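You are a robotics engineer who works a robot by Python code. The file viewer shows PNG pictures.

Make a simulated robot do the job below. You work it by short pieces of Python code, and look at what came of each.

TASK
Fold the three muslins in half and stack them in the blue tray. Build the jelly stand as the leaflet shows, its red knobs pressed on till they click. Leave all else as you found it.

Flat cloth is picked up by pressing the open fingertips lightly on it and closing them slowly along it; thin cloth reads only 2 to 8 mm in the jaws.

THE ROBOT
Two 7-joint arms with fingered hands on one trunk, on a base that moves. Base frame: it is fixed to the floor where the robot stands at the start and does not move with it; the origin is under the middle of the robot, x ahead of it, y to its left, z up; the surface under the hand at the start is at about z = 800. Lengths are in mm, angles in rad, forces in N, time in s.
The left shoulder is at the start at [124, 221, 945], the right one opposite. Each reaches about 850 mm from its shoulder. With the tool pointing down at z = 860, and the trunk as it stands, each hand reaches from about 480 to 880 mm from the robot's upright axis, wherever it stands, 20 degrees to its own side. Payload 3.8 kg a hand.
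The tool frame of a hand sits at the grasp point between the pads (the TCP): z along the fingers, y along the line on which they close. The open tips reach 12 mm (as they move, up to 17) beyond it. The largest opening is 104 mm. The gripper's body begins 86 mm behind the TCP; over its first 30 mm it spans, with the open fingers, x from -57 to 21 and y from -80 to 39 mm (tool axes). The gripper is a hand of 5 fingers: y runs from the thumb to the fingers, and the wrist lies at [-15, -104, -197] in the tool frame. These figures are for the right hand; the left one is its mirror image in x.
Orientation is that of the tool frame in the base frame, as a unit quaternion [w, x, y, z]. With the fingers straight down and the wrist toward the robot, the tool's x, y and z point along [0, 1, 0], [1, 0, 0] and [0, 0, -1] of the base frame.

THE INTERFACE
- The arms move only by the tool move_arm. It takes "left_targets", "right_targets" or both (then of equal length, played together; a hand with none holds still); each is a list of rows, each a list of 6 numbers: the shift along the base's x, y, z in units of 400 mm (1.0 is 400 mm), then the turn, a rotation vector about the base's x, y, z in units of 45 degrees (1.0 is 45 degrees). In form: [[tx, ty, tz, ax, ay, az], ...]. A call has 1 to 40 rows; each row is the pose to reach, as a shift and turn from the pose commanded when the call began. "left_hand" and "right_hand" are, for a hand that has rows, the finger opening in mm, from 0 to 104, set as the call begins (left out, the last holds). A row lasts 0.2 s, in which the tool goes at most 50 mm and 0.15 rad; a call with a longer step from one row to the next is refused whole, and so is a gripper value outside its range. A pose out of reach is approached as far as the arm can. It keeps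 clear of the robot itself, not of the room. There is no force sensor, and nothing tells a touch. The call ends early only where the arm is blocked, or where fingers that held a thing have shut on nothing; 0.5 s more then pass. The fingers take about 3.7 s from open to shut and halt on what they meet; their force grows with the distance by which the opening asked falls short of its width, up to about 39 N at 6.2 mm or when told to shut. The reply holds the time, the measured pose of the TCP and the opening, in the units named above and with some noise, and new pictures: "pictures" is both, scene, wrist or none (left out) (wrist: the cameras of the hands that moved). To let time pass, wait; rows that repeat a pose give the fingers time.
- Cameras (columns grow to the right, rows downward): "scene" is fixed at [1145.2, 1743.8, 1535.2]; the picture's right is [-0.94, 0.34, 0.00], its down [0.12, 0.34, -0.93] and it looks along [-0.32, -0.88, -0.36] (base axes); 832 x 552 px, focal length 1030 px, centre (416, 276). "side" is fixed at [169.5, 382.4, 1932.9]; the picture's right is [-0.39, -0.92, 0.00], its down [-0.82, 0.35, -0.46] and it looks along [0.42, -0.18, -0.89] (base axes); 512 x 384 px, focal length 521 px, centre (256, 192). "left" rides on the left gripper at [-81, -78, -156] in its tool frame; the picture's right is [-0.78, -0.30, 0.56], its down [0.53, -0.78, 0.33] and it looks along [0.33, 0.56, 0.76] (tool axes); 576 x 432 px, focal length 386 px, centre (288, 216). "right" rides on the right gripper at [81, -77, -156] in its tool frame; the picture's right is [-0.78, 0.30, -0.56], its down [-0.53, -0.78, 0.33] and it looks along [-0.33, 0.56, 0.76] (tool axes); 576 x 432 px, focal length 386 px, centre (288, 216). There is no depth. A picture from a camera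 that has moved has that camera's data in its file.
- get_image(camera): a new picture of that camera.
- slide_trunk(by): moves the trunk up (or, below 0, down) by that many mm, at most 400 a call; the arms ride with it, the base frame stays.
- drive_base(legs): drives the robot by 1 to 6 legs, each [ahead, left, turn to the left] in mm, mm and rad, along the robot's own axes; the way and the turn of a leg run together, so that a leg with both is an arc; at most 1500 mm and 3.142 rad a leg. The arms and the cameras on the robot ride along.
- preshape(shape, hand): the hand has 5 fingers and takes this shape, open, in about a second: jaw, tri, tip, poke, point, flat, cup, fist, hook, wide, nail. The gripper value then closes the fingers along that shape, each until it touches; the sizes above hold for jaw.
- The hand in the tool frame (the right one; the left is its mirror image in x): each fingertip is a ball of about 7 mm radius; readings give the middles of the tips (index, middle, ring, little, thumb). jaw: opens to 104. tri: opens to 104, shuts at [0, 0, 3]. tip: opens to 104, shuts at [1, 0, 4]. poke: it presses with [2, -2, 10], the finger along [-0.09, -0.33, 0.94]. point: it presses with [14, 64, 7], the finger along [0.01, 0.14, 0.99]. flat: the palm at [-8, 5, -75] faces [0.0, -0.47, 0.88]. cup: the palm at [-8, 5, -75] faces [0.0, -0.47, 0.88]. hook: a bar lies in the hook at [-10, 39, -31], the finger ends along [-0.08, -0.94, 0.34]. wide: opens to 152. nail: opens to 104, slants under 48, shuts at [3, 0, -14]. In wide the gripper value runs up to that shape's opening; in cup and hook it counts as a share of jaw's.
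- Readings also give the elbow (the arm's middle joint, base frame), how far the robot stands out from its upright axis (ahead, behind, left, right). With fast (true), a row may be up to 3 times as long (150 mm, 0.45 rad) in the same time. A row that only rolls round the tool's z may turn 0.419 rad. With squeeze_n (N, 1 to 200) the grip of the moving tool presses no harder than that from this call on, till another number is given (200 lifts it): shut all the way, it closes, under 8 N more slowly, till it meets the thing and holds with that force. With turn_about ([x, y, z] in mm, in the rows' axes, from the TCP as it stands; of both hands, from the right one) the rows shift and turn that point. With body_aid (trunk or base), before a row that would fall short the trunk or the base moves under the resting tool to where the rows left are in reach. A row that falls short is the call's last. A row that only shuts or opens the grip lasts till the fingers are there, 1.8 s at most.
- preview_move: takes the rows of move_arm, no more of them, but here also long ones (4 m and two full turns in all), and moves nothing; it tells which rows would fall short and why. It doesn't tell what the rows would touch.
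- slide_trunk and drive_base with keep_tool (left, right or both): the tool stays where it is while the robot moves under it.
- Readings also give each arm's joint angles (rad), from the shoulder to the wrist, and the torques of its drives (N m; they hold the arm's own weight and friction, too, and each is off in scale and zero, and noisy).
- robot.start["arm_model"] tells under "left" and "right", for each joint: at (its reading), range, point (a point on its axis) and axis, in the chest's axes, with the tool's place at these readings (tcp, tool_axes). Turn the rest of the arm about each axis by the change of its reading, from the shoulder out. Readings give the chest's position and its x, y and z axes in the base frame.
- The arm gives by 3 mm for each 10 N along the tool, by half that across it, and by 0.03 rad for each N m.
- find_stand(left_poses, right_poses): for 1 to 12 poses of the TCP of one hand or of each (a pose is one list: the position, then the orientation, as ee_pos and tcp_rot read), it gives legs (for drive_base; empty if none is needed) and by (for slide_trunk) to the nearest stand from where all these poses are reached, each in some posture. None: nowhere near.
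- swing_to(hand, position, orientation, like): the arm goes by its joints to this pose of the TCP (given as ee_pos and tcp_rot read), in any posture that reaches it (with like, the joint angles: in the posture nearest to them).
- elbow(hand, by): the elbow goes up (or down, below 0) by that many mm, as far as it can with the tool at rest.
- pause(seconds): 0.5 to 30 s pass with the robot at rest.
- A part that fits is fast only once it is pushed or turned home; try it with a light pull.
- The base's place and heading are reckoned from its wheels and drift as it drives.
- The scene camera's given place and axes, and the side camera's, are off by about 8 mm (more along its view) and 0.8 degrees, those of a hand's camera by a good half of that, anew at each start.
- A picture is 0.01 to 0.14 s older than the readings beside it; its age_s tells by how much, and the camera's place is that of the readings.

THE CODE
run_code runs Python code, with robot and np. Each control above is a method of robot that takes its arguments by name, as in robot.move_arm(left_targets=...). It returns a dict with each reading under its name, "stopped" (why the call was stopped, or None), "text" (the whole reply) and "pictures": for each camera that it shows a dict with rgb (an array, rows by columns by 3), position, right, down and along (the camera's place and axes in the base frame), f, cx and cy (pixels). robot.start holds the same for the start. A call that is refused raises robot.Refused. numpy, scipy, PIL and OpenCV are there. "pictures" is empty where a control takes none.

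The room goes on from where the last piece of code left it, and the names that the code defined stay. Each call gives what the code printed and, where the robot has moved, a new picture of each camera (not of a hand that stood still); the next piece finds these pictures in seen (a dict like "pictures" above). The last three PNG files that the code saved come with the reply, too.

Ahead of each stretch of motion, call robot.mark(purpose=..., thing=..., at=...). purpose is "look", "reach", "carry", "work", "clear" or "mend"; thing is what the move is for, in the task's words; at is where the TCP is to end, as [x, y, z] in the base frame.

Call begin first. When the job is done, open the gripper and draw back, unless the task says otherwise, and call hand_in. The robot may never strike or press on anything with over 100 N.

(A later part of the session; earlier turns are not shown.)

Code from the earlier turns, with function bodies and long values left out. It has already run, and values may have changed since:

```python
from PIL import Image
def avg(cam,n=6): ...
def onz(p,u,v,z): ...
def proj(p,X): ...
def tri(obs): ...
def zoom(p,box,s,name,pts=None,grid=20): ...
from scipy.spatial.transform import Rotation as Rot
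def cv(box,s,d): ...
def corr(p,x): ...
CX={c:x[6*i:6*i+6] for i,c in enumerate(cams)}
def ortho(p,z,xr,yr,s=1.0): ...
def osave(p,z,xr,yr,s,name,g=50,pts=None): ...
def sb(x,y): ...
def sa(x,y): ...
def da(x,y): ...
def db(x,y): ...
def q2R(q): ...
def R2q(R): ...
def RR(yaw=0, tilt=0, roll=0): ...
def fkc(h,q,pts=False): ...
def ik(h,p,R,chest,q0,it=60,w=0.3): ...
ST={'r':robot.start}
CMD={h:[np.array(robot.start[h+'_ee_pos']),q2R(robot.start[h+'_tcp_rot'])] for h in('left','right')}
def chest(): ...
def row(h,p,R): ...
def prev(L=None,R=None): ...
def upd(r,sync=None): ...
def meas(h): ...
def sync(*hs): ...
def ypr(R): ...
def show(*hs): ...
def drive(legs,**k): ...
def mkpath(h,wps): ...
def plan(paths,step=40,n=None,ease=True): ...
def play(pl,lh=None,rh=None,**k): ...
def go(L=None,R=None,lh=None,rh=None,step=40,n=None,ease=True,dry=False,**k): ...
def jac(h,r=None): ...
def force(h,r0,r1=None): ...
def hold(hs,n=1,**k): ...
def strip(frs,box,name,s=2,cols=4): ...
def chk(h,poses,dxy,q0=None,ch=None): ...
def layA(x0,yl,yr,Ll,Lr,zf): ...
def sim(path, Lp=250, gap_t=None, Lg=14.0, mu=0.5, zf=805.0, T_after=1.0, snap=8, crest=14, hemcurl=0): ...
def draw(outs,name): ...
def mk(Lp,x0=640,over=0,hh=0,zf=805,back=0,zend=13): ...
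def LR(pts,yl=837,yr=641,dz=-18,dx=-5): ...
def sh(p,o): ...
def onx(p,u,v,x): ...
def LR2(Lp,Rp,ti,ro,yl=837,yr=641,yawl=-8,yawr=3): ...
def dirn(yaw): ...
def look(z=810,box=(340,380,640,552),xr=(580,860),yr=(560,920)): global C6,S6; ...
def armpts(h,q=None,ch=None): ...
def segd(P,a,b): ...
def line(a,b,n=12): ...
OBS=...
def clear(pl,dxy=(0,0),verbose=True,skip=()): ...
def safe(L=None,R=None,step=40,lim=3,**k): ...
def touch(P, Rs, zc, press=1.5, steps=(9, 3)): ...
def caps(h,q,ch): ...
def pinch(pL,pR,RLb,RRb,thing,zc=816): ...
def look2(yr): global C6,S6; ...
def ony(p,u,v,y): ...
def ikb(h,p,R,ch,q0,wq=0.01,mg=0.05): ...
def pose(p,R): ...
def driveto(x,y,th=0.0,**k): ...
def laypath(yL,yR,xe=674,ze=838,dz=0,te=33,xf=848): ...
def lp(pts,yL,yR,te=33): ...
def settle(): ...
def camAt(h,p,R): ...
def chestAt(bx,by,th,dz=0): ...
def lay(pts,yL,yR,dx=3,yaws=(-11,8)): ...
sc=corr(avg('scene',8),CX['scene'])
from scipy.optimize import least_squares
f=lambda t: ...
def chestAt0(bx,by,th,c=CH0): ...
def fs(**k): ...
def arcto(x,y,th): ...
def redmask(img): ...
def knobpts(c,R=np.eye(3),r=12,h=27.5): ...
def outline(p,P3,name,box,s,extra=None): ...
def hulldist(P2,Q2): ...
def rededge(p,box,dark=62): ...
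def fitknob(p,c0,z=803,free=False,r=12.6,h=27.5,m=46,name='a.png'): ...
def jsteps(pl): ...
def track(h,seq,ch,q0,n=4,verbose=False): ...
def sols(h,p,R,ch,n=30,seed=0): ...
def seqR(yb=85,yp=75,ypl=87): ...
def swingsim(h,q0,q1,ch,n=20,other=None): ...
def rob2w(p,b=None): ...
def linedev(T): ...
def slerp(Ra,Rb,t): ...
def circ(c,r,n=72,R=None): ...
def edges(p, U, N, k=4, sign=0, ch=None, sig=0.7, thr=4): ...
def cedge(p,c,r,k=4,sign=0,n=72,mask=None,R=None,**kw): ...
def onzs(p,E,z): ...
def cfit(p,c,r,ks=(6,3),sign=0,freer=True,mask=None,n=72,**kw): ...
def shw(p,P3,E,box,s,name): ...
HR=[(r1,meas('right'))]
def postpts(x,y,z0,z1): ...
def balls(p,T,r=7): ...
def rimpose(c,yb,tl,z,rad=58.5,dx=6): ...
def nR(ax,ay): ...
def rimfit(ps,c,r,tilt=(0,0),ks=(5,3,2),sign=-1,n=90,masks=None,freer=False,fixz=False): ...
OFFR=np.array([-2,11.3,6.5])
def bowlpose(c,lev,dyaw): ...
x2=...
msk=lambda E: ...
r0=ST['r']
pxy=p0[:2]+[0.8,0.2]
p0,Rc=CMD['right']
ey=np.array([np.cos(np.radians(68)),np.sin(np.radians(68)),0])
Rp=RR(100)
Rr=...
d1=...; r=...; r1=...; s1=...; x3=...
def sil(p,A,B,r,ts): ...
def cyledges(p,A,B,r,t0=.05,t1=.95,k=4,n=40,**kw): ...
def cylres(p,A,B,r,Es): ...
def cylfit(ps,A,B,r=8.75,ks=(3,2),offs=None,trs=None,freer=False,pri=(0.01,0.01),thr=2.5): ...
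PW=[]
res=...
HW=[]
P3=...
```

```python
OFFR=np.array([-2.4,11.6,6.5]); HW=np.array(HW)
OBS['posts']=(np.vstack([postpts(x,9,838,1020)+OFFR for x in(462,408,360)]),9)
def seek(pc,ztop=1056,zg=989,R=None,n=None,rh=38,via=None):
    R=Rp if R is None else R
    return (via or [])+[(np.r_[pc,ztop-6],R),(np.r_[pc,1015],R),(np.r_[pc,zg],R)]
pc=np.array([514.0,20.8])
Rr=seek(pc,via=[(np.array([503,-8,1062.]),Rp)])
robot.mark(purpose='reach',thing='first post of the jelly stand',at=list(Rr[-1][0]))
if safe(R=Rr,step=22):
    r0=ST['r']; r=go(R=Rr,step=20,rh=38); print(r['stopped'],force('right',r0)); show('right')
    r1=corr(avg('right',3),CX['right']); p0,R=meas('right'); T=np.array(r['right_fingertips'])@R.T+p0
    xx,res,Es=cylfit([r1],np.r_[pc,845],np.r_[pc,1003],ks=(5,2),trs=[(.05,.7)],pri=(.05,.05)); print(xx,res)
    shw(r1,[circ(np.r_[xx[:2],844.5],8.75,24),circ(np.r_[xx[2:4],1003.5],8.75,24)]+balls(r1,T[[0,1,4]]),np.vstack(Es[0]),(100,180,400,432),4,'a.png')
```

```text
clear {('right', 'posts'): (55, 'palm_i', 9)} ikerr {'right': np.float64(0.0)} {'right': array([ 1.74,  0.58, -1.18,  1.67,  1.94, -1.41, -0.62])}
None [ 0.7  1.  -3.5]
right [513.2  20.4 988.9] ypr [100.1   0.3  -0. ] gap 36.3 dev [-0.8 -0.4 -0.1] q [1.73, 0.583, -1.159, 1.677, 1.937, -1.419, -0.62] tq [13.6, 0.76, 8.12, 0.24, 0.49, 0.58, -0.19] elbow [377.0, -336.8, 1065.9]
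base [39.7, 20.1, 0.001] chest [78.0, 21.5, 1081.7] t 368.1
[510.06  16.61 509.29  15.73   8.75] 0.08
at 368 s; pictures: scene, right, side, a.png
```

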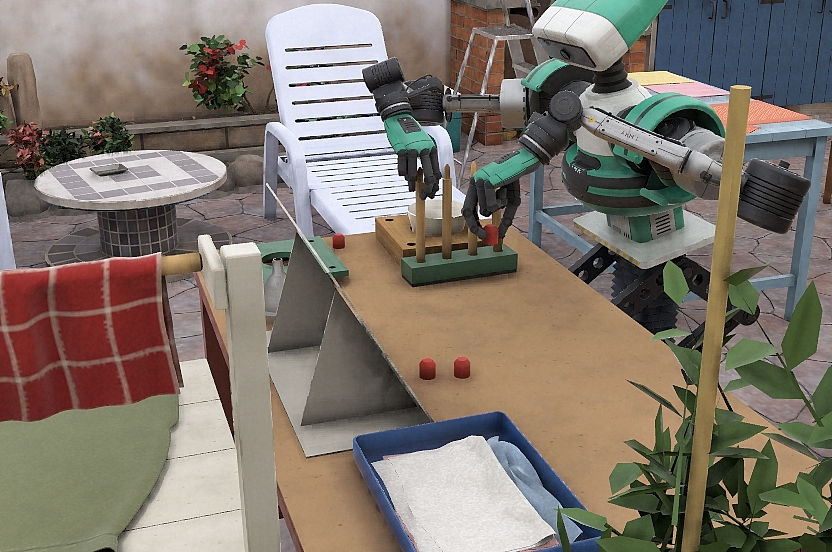

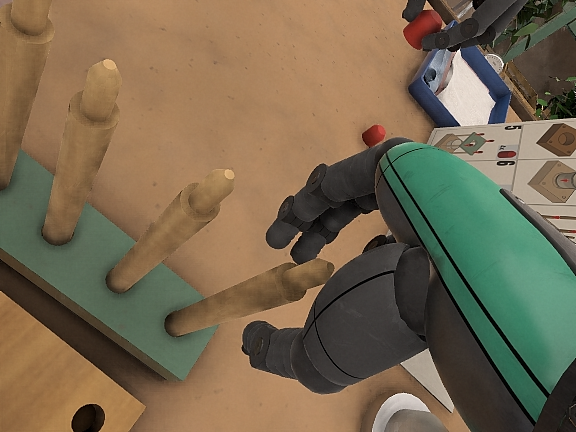

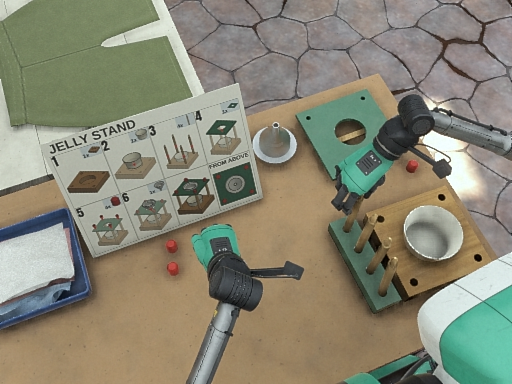

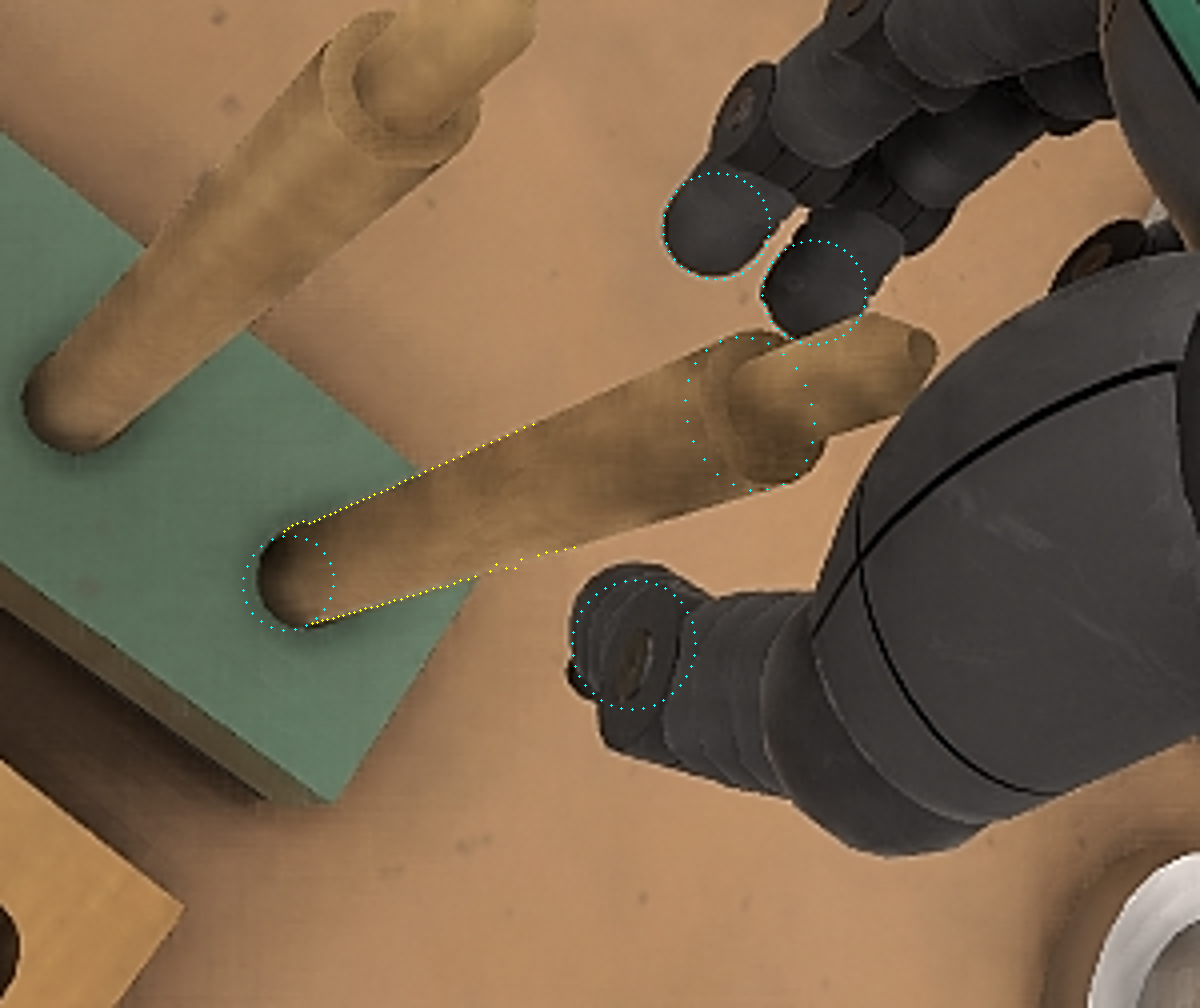

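```python
r=hold(['right'],1,rh=0,squeeze_n=20); print(r['stopped'],r['right_finger_gap'],r['right_fingertips']); show('right')
r0=ST['r']
if 4<r['right_finger_gap']<20:
    robot.mark(purpose='carry',thing='first post of the jelly stand',at=[496.3,-220.1,1042])
    r=play({'right':[(np.r_[pc,z],Rp) for z in(995,1006,1020,1036,1048)]}); print(r['stopped'],r['right_finger_gap'],force('right',r0)); show('right')
    r1=corr(avg('right',3),CX['right']); s1=corr(avg('scene',4),CX['scene'])
    zoom(r1,(100,240,260,400),6,'a.png'); zoom(s1,(380,120,480,290),6,'b.png')
```

```text
None 7.3 [[10.7, 13.0, 5.2], [-10.0, 1.5, 0.5], [-25.1, -6.9, -60.7], [-36.2, -7.1, -67.1], [-1.4, -10.9, 1.4]]
right [513.6  20.6 989.3] ypr [1.001e+02 4.000e-01 1.000e-01] gap 7.3 dev [-0.4 -0.2  0.3] q [1.73, 0.581, -1.159, 1.676, 1.937, -1.421, -0.621] tq [13.77, 1.26, 8.17, 0.18, 0.4, 0.57, -0.22] elbow [377.0, -336.1, 1065.9]
base [39.7, 20.1, 0.001] chest [78.0, 21.6, 1081.7] t 370.3
None 5.0 [ 0.3 -1.   0.2]
right [ 513.9   20.2 1048.7] ypr [ 1.001e+02 -4.000e-01 -1.000e-01] gap 5.0 dev [-0.1 -0.6  0.7] q [1.829, 0.522, -1.101, 1.585, 1.983, -1.527, -0.579] tq [14.21, 0.49, 7.68, 0.25, 0.45, 0.67, -0.22] elbow [383.9, -321.0, 1094.0]
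base [39.7, 20.1, 0.001] chest [78.1, 21.6, 1081.7] t 371.8
at 372 s; pictures: scene, right, side, a.png, b.png
```

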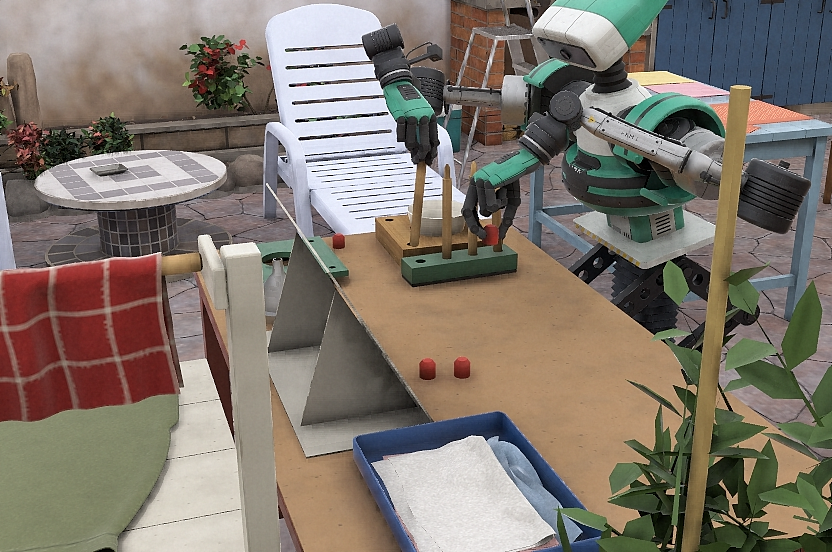

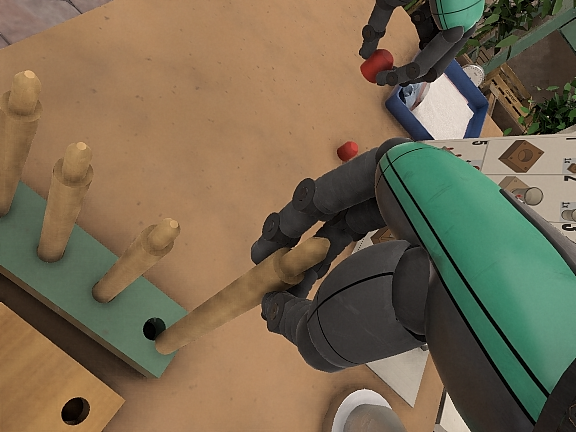

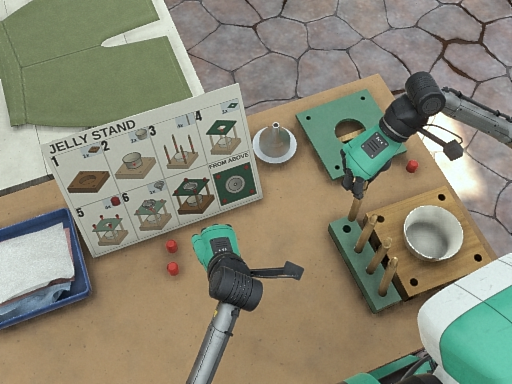

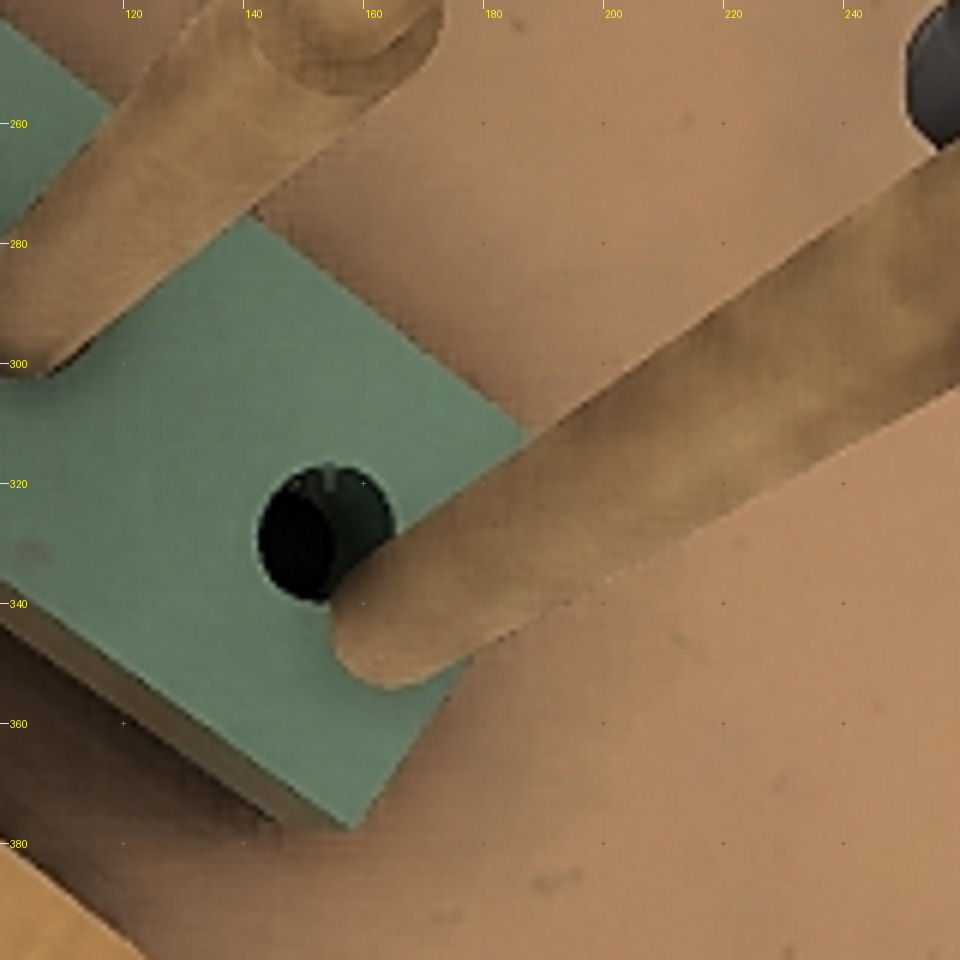

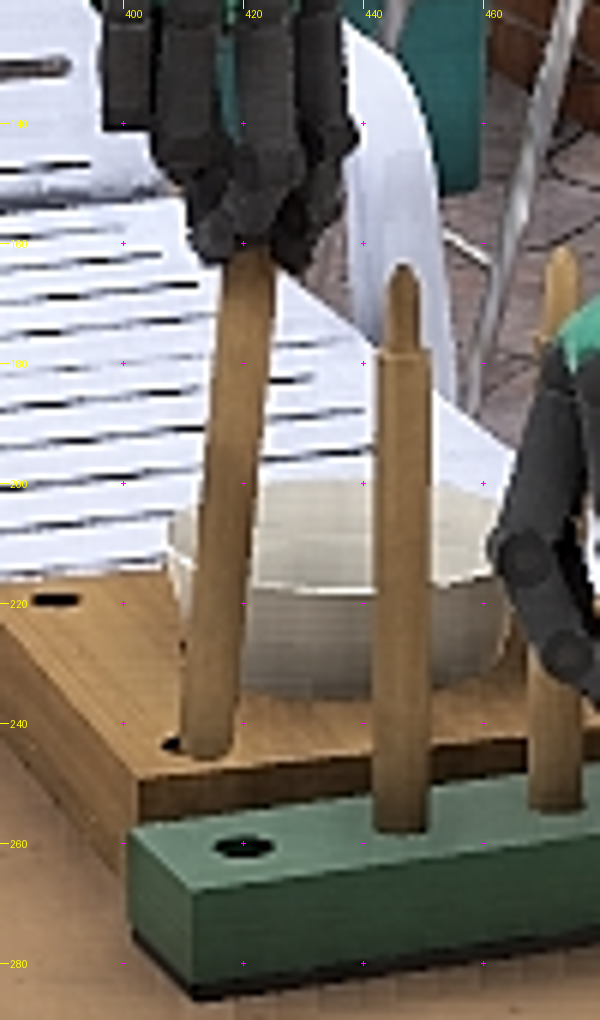

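```python
print(ST['r']['right_fingertips'])
d1=corr(avg('side',4),CX['side'])
p0,R=meas('right')
xx,res,Es=cylfit([r1,s1],(526,14,868),(513,23,1046),r=9,ks=(6,3,2),offs=[np.zeros(3),-OFFR],trs=[(.08,.85),(.08,.9)]); print(xx,res,[len(e) for E in Es for e in E])
A=np.r_[xx[:2],868];B=np.r_[xx[2:4],1046]; ax=(B-A)/np.linalg.norm(B-A); print('axis',ax.round(3),'in tool',((B-p0)@R).round(1),(ax@R).round(3))
Rpost=nR(-ax[1],ax[0])
T=np.array(ST['r']['right_fingertips'])@R.T+p0
shw(r1,[circ(A,9,24,Rpost),circ(B+ax*17,9,24,Rpost),circ(B+ax*43,2,12,Rpost)]+balls(r1,T[[0,1,4]]),np.vstack(Es[0]),(130,170,380,380),4,'a.png')
shw(s1,[circ(A-OFFR,9,24,Rpost)],np.vstack(Es[1]),(380,140,460,280),7,'b.png');
```

```text
[[14.3, 12.2, 4.0], [-9.1, 2.1, 1.8], [-25.1, -4.0, -67.2], [-36.9, -4.9, -70.7], [-2.8, -8.2, 1.0]]
[528.22  19.66 516.54  38.12   9.  ] 0.19 [37, 13, 40, 40]
axis [-0.065  0.103  0.993] in tool [-5.7 17.2  2.6] [ 0.045  0.107 -0.993]
at 372 s; pictures: a.png, b.png
```

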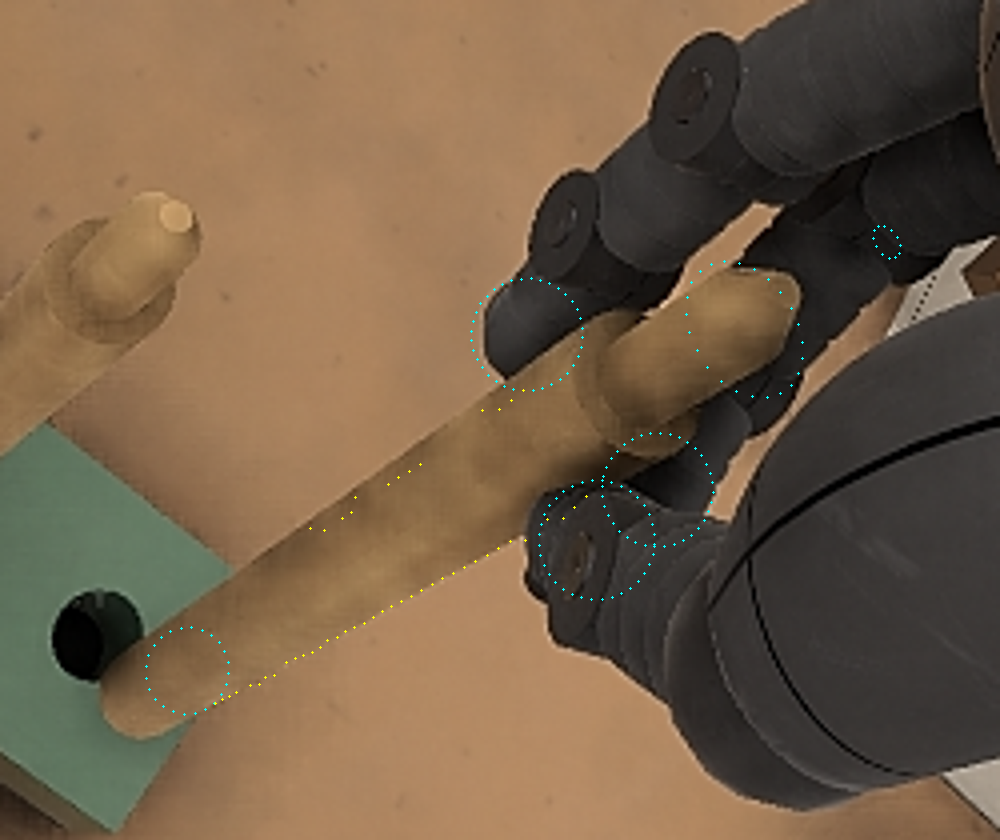

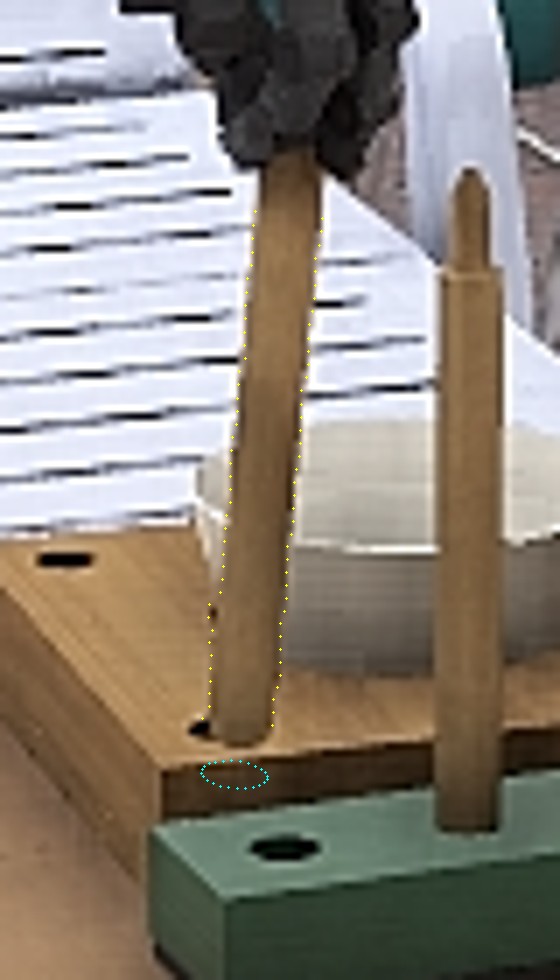

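```python
def postpts3(A,B,r=9):
    ax=(B-A)/np.linalg.norm(B-A); Rq=nR(-ax[1],ax[0]); return [circ(A,r,24,Rq),circ(B,r,24,Rq),circ(B+ax*26,2.3,12,Rq)]
Ab=tri([(r1,164.5,343.5),(sh(s1,OFFR) if False else dict(s1,position=s1['position']+OFFR),414,244.3)]); print(Ab)
print(onz(r1,289.2,265.7,1063),onz(r1,326,243,1089))
```

```text
(array([521.64632583,   8.05916882, 875.0771428 ]), [array([0.2, 0.3]), array([0.2, 0. ])])
[ 506.69658915   23.24438171 1063.        ] [ 505.44885122   26.83839824 1089.        ]
at 372 s; pictures: none, as the robot has not moved
```

```python
def upright(ax):
    v=np.cross(ax,[0,0,1.]); s=np.linalg.norm(v); return Rot.from_rotvec(v/max(s,1e-9)*np.arcsin(s)).as_matrix()
def postpose(A,B,target,frac=1):
    # pose that puts the post's foot A at target with the post upright (from the commanded pose)
    pc_,Rc=CMD['right']; pm,Rm=meas('right'); ax=(B-A)/np.linalg.norm(B-A); Q=slerp(np.eye(3),upright(ax),frac)
    return (np.array(target,float)+Q@(pm-A),Q@Rm)
A=Ab[0]; B=np.array([506.7,23.2,1063.])
H1=np.array([503.5,-60.9,850.5])
Rr=[postpose(A,B,(514,-25,874),.6),postpose(A,B,H1+[0,0,14])]
print(Rr[-1][0],ypr(Rr[-1][1]))
robot.mark(purpose='carry',thing='first post of the jelly stand',at=list(Rr[-1][0]))
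if safe(R=Rr,step=25):
    r=go(R=Rr,step=25,squeeze_n=9); print(r['stopped'],r['right_finger_gap'],r['right_fingertips']); show('right')
    r1=corr(avg('right',3),CX['right']); s1=corr(avg('scene',4),CX['scene'])
    zoom(r1,(110,190,370,400),4,'a.png'); zoom(s1,(380,120,480,290),6,'b.png')
```

```text
[ 509.53780133  -62.72267695 1038.60492438] [100.    5.    3.6]
clear {} ikerr {'right': np.float64(0.0)} {'right': array([ 1.73,  0.75, -1.03,  1.65,  2.12, -1.58, -0.7 ])}
None 6.1 [[10.8, 15.3, 5.6], [-9.6, 2.3, 1.5], [-25.1, -4.0, -67.2], [-36.9, -4.9, -70.7], [-4.5, -9.2, 1.2]]
right [ 508.7  -62.7 1038.7] ypr [99.8  5.   3.4] gap 6.1 dev [-0.8  0.   0.1] q [1.714, 0.756, -1.016, 1.653, 2.115, -1.576, -0.7] tq [13.99, 0.57, 7.09, -0.12, 0.59, 0.47, -0.15] elbow [348.2, -381.1, 1068.9]
base [39.7, 20.1, 0.001] chest [77.7, 21.8, 1082.5] t 373.4
at 373 s; pictures: scene, right, side, a.png, b.png
```

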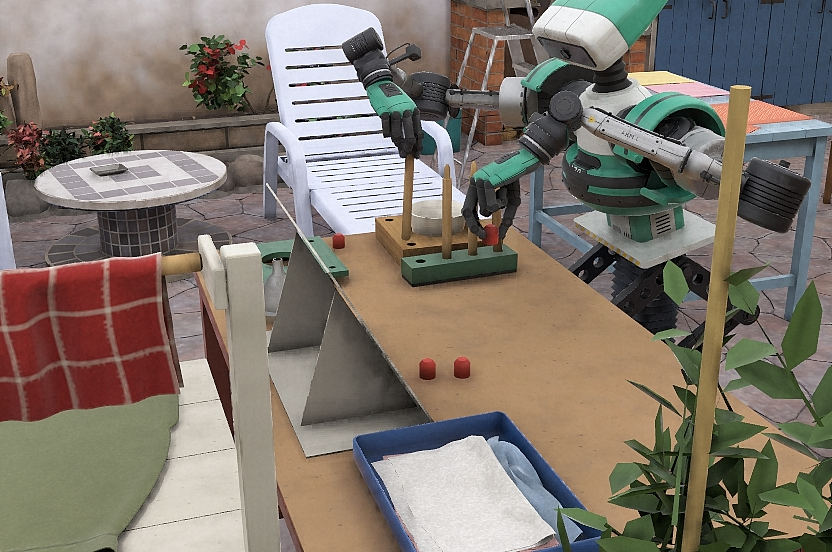

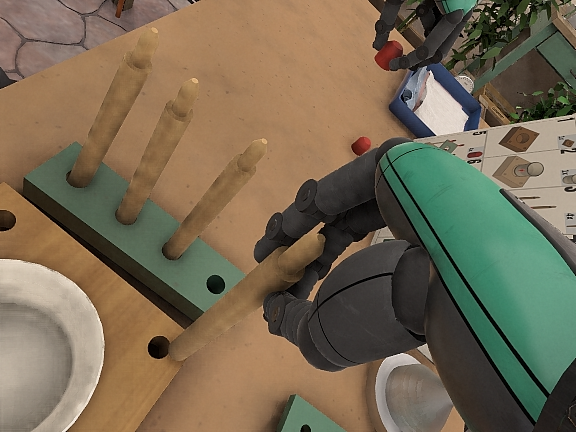

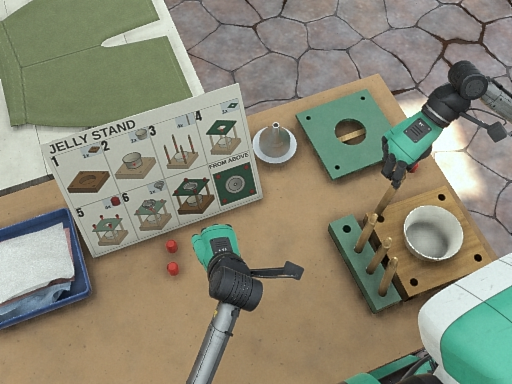

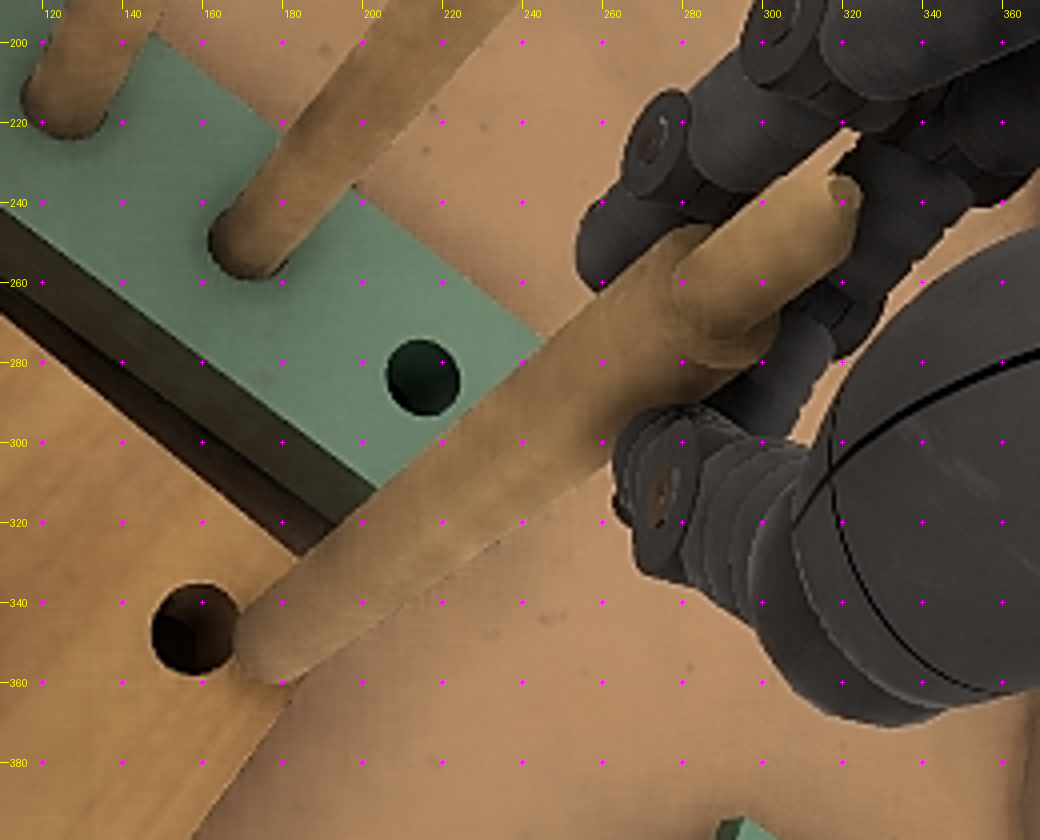

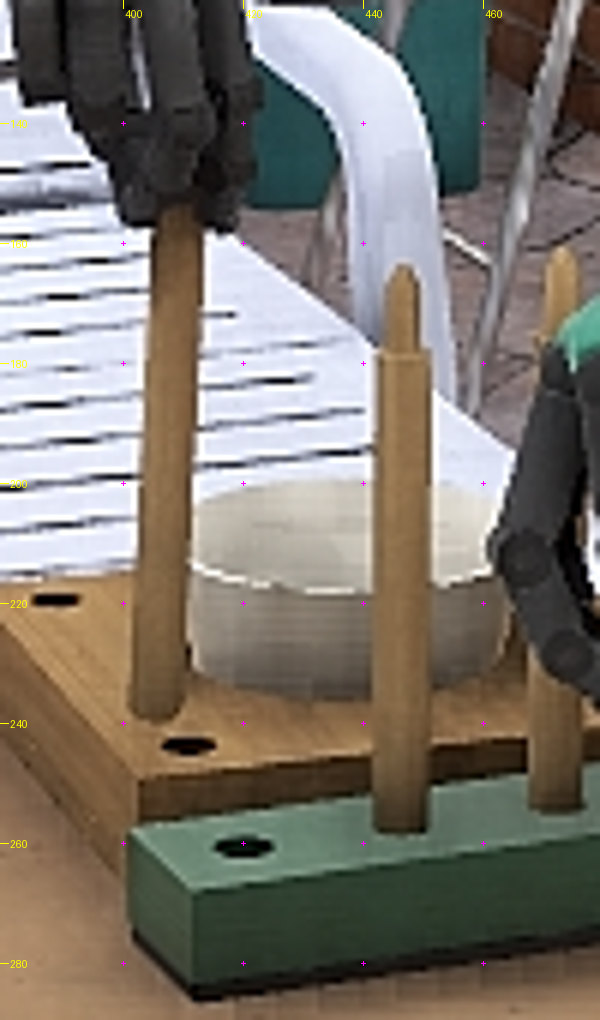

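```python
def regto(p,Hc,guess,r=9.4,ks=(3,2),n=48,mask=None):
    c_,rr,res,E=cfit(p,guess,r,ks=ks,sign=1,n=n,mask=mask); 
    P=onzs(p,E,guess[2])[:,:2]; s=least_squares(lambda x:np.linalg.norm(P-x[:2],axis=1)-x[2],np.r_[c_[:2],rr],loss='cauchy',f_scale=.4)
    return np.r_[s.x[:2],guess[2]],s.x[2],res,len(E)
def shiftcam(p,d): return dict(p,position=np.array(p['position'])+d)
def postfit(ps,A,B,trs,ks=(5,3,2,1.5),L=189,foot=(0,1),thr=2.0,wts=None,r=9.0):
    ax=(B-A)/np.linalg.norm(B-A); x=np.r_[A,ax[:2]/ax[2]]; x0=x.copy(); wts=wts or [1]*len(ps)
    def AB(y): a=np.r_[y[3:5],1]; a/=np.linalg.norm(a); return y[:3],y[:3]+L*a,a
    def arc(p,y):
        A_,B_,a=AB(y); U=proj(p,circ(A_+1.2*a,r,72,nR(-a[1],a[0]))); u0,u1=proj(p,np.array([A_,B_])); d=(u0-u1)/np.linalg.norm(u0-u1)
        T=np.roll(U,-1,0)-np.roll(U,1,0); N=np.c_[T[:,1],-T[:,0]]; N/=np.linalg.norm(N,axis=1)[:,None]
        if ((U-U.mean(0))*N).sum()<0: N=-N
        return U,N,d
    for k in ks:
        A_,B_,a=AB(x); Es=[cyledges(p,A_,B_,r,*tr,k=k*(1 if p['f']<400 else .6)+.5,thr=thr) for p,tr in zip(ps,trs)]; Fs={}
        for i in foot:
            U,N,d=arc(ps[i],x); m=np.where(N@d>.55)[0]; E,ok=edges(ps[i],U[m],N[m],k*(1 if ps[i]['f']<400 else .6)+.5,0,thr=thr); Fs[i]=(m[ok],E[ok])
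        def f(y):
            A_,B_,a=AB(y); out=[w*cylres(p,A_,B_,r,E) for p,E,w in zip(ps,Es,wts)]
            for i,(m,E) in Fs.items():
                U,N,d=arc(ps[i],y); out.append(.7*wts[i]*((E-U[m])*N[m]).sum(1))
            return np.concatenate(out+[(y-x0)*[.02,.02,.1,1,1]])
        s=least_squares(f,x,loss='cauchy',f_scale=.35,x_scale=[1,1,1,.01,.01]); x=s.x
    A_,B_,a=AB(x); info=[(round(float(np.median(np.abs(cylres(p,A_,B_,r,E)))),2),[len(e) for e in E]) for p,E in zip(ps,Es)]
    return A_,B_,info,[np.vstack(E+([Fs[i][1]] if i in Fs else [])) for i,E in enumerate(Es)]
def trio(ps,A,B,Es,name='a.png',Hc=None):
    ims=[]
    for p,E in zip(ps,Es):
        U=proj(p,np.array([A,B])); lo=U.min(0)-25;hi=U.max(0)+25; s=760/(hi[1]-lo[1]) if p['f']>400 else min(760/(hi[1]-lo[1]),760/(hi[0]-lo[0]))
        ims.append(shw(p,postpts3(A,B)+([circ(Hc,9.4,24)] if Hc is not None else []),E,(*lo,*hi),min(s,8),None))
    Wd=sum(i.width for i in ims); im=Image.new('RGB',(Wd,max(i.height for i in ims))); x=0
    for i in ims: im.paste(i,(x,0)); x+=i.width
    im.save(name)
d1=corr(avg('side',5),CX['side'])
Hr=regto(r1,None,H1); print('hole right',Hr)
Hs=regto(s1,None,HW[0],ks=(2,1.5)); Hd=regto(d1,None,HW[0],ks=(2,1.5)); print(Hs,Hd)
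Hc=Hr[0]; cams=[r1,shiftcam(s1,Hc-Hs[0]),shiftcam(d1,Hc-Hd[0])]
A0=tri([(r1,178.5,349.5),(cams[1],405.3,237.8)])[0]; B0=onz(r1,288,263,A0[2]+188); print(A0,B0)
A,B,info,Es=postfit(cams,A0,B0,[(.04,.8),(.04,.88),(.06,.6)]); print((A-Hc).round(2),(B-A).round(1),info)
trio(cams,A,B,Es,Hc=Hc)
```

```text
hole right (array([502.62866276, -60.96586637, 850.5       ]), np.float64(9.330163664257622), 0.08, 47)
(array([505.8647134 , -72.89587508, 844.        ]), np.float64(8.85623963620354), 0.42, 48) (array([506.08424426, -72.18821415, 844.        ]), np.float64(8.334260687851806), 0.19, 48)
[515.32086199 -58.41500604 865.61304277] [ 501.55669537  -59.92336881 1053.61304277]
[12.96  3.15 13.17] [-12.8   0.5 188.6] [(0.19, [37, 40]), (0.19, [37, 39]), (0.17, [40, 40])]
at 373 s; pictures: a.png
```

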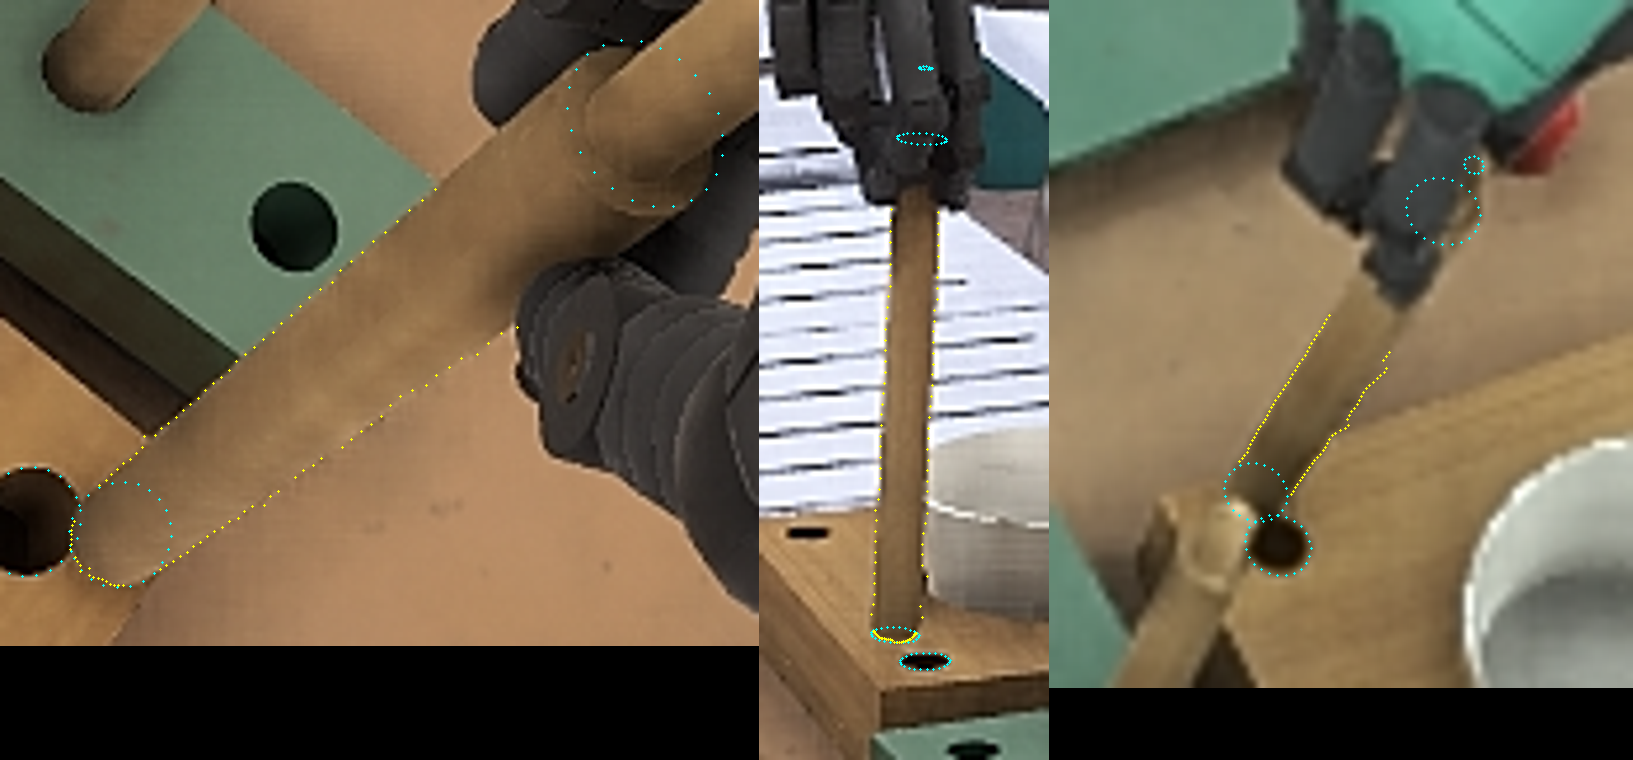

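```python
def moveAB(A,B,m0):
    pm,Rm=meas('right'); f=lambda X:pm+Rm@(m0[1].T@(X-m0[0])); return f(A),f(B)
def look_post(Hc,HWk,A,B,trs=[(.04,.8),(.04,.88),(.06,.6)],use=(0,1,2),rehole=True,ks=(5,3,2,1.5),foot=(0,1),offs=None):
    global r1,s1,d1,cams
    r1=corr(avg('right',4),CX['right']); s1=corr(avg('scene',4),CX['scene']); d1=corr(avg('side',5),CX['side'])
    cams=[r1,shiftcam(s1,offs[0]),shiftcam(d1,offs[1])]
    ps=[cams[i] for i in use]
    A,B,info,Es=postfit(ps,A,B,[trs[i] for i in use],ks=ks,foot=foot); print('foot-hole',(A-Hc).round(2),'axis',(B-A).round(1),info)
    trio(ps,A,B,Es,Hc=Hc); return A,B
offs=[Hc-Hs[0],Hc-Hd[0]]
m0=meas('right'); tg=postpose(A,B,Hc+[0,0,4.5])
r=go(R=[tg],n=3); print(r['stopped'],r['right_finger_gap'],r['right_fingertips']); show('right')
A,B=moveAB(A,B,m0); A,B=look_post(Hc,HW[0],A,B,offs=offs)
```

```text
None 6.3 [[11.6, 14.0, 5.1], [-9.6, 2.3, 1.5], [-25.1, -4.0, -67.2], [-36.9, -4.9, -70.7], [-5.0, -9.3, 0.8]]
right [ 507.3  -67.  1030.3] ypr [99.7  5.8  7. ] gap 6.3 dev [-0.3 -0.7  0.2] q [1.691, 0.752, -1.021, 1.625, 2.143, -1.599, -0.696] tq [13.42, 0.85, 7.46, -0.17, 0.73, 0.44, -0.23] elbow [349.2, -379.9, 1064.0]
base [39.7, 20.1, 0.001] chest [77.8, 21.6, 1082.5] t 374.3
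foot-hole [-0.08 -0.85 -1.4 ] axis [  0.5   1.3 189. ] [(0.27, [40, 40]), (0.17, [40, 40]), (0.2, [37, 40])]
at 374 s; pictures: scene, right, side, a.png
```

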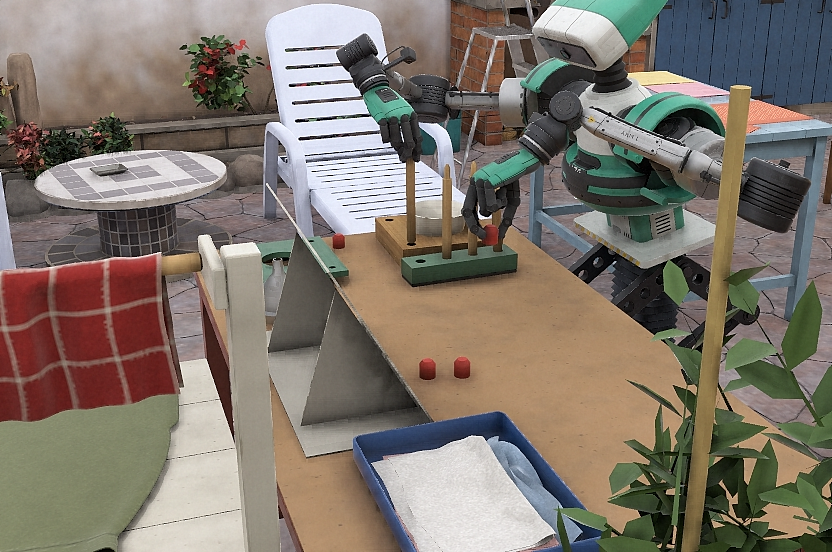

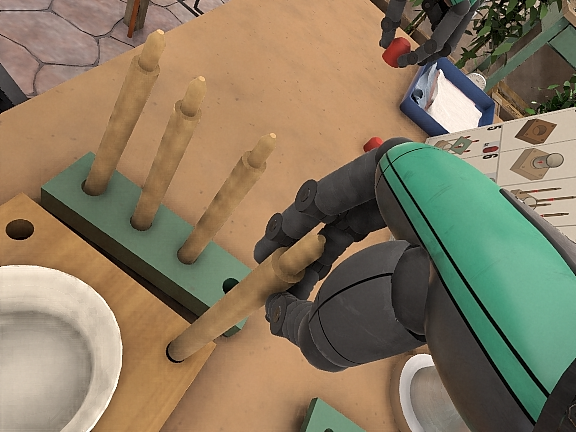

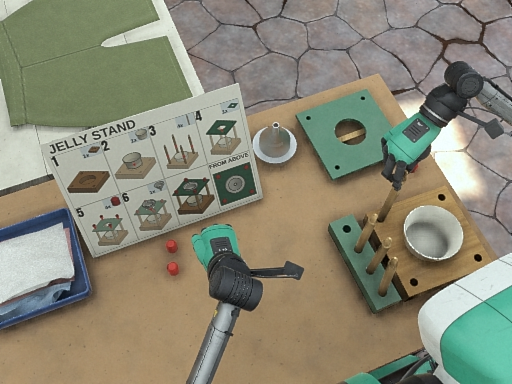

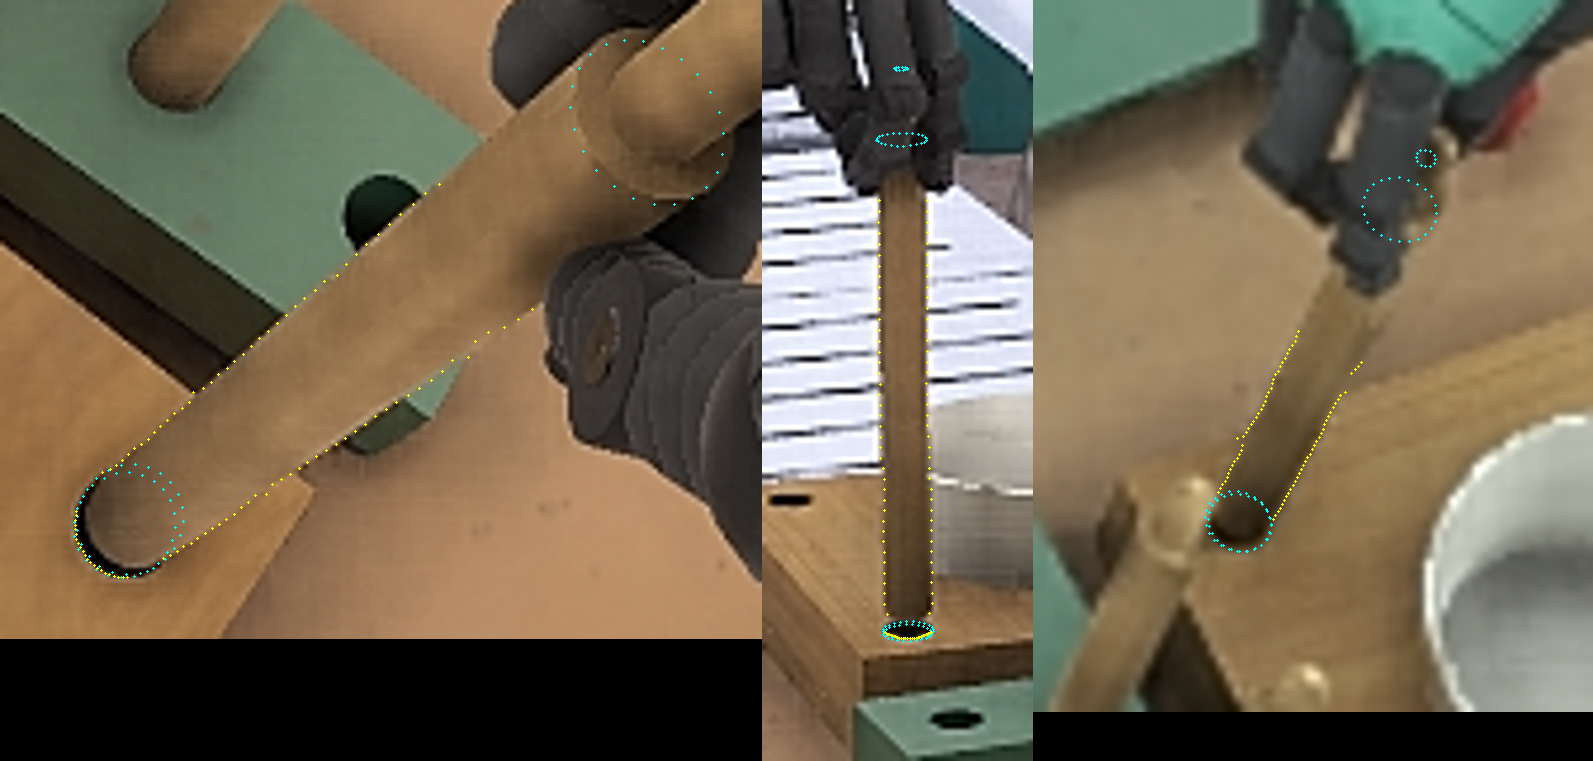

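```python
p0,Rc=CMD['right']; r0=ST['r']; pxy=p0[:2]+[0.1,0.6]
robot.mark(purpose='work',thing='first post of the jelly stand',at=list(np.r_[pxy,p0[2]-40]))
r=play({'right':[(np.r_[pxy,p0[2]-d],Rc) for d in (2,5,8,13,21,29,34)]}); print(r['stopped'],r['right_finger_gap'],r['right_fingertips'],force('right',r0)); show('right')
r1=corr(avg('right',3),CX['right']); zoom(r1,(150,190,370,400),4,'a.png')
```

```text
None 0.0 [[9.3, 7.1, 4.0], [-8.0, 3.7, 4.8], [-24.6, -7.2, -57.6], [-35.6, -8.1, -64.1], [-1.4, -7.2, 1.4]] [0.2 0.3 0.6]
right [507.6 -65.6 997.2] ypr [99.7  5.8  7.1] gap 0.0 dev [-0.1  0.1  1.1] q [1.646, 0.784, -1.058, 1.665, 2.124, -1.541, -0.737] tq [12.88, 1.63, 7.47, 0.57, 0.65, 0.43, -0.21] elbow [342.9, -385.9, 1052.0]
base [39.7, 20.1, 0.001] chest [77.9, 21.6, 1081.5] t 376.2
at 376 s; pictures: scene, right, side, a.png
```

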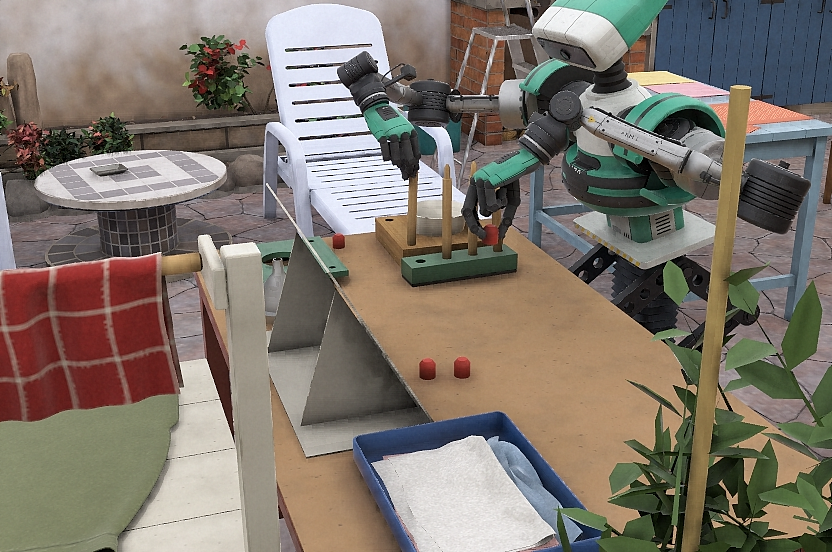

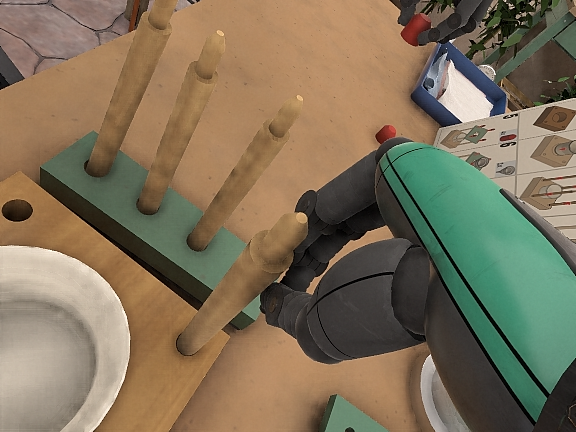

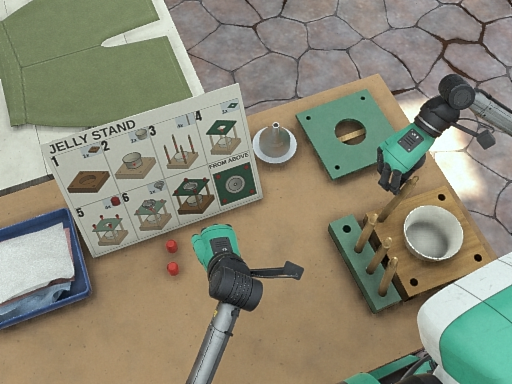

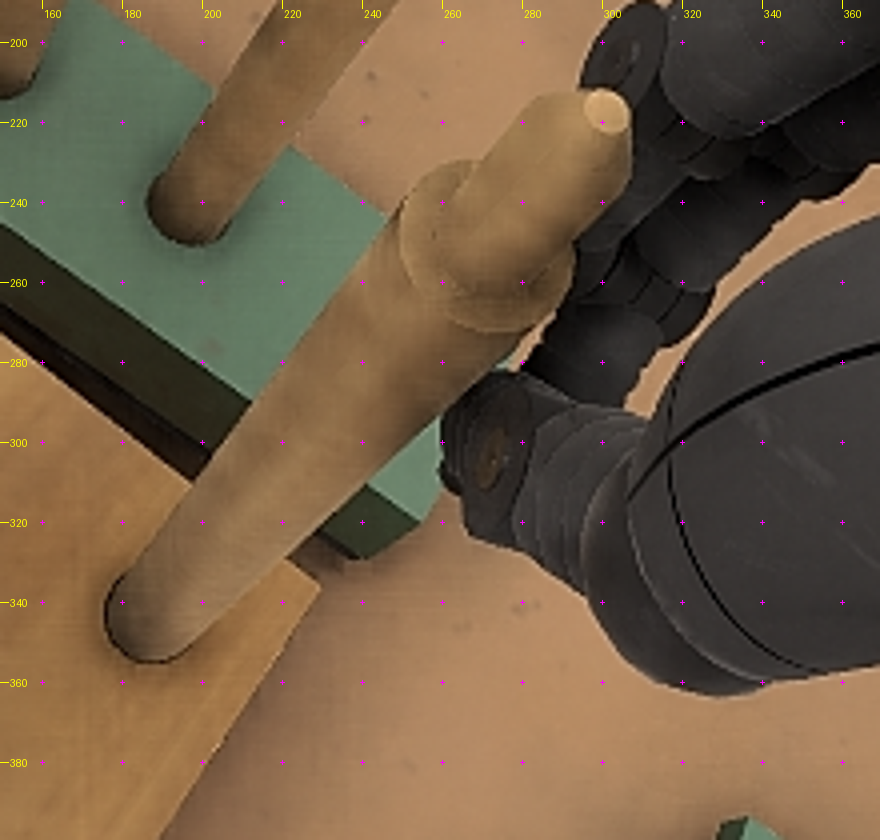

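```python
s1=corr(avg('scene',4),CX['scene']); d1=corr(avg('side',5),CX['side']); cams=[r1,shiftcam(s1,offs[0]),shiftcam(d1,offs[1])]
zoom(d1,(370,160,440,230),12,'b.png',grid=10)
for z in (1030,1040,1050): print(onz(r1,301,217.3,z).round(1),proj(cams[2],onz(r1,301,217.3,z)).round(1))
print(tri([(r1,301,217.3),(cams[2],415.5,176.5)]))
xx,res,Es=cylfit(cams,(503,-61,850.5),(493,-66,1015),r=9,ks=(6,3,2),trs=[(.05,.75),(.05,.8),(.15,.9)]); print(xx,res)
A=np.r_[xx[:2],850.5];B=np.r_[xx[2:4],1015]; trio(cams,A,B,[np.vstack(E) for E in Es],Hc=Hc)
```

```text
[ 492.1  -51.8 1030. ] [398.3 187.7]
[ 489.8  -61.2 1040. ] [404.3 184.6]
[ 487.5  -70.6 1050. ] [410.4 181.4]
(array([ 487.22659283,  -79.67216679, 1060.37513363]), [array([5.5, 2.2]), array([0.5, 0.9])])
[503.27 -60.51 489.15 -76.11   9.21] 0.22
at 376 s; pictures: b.png, a.png
```

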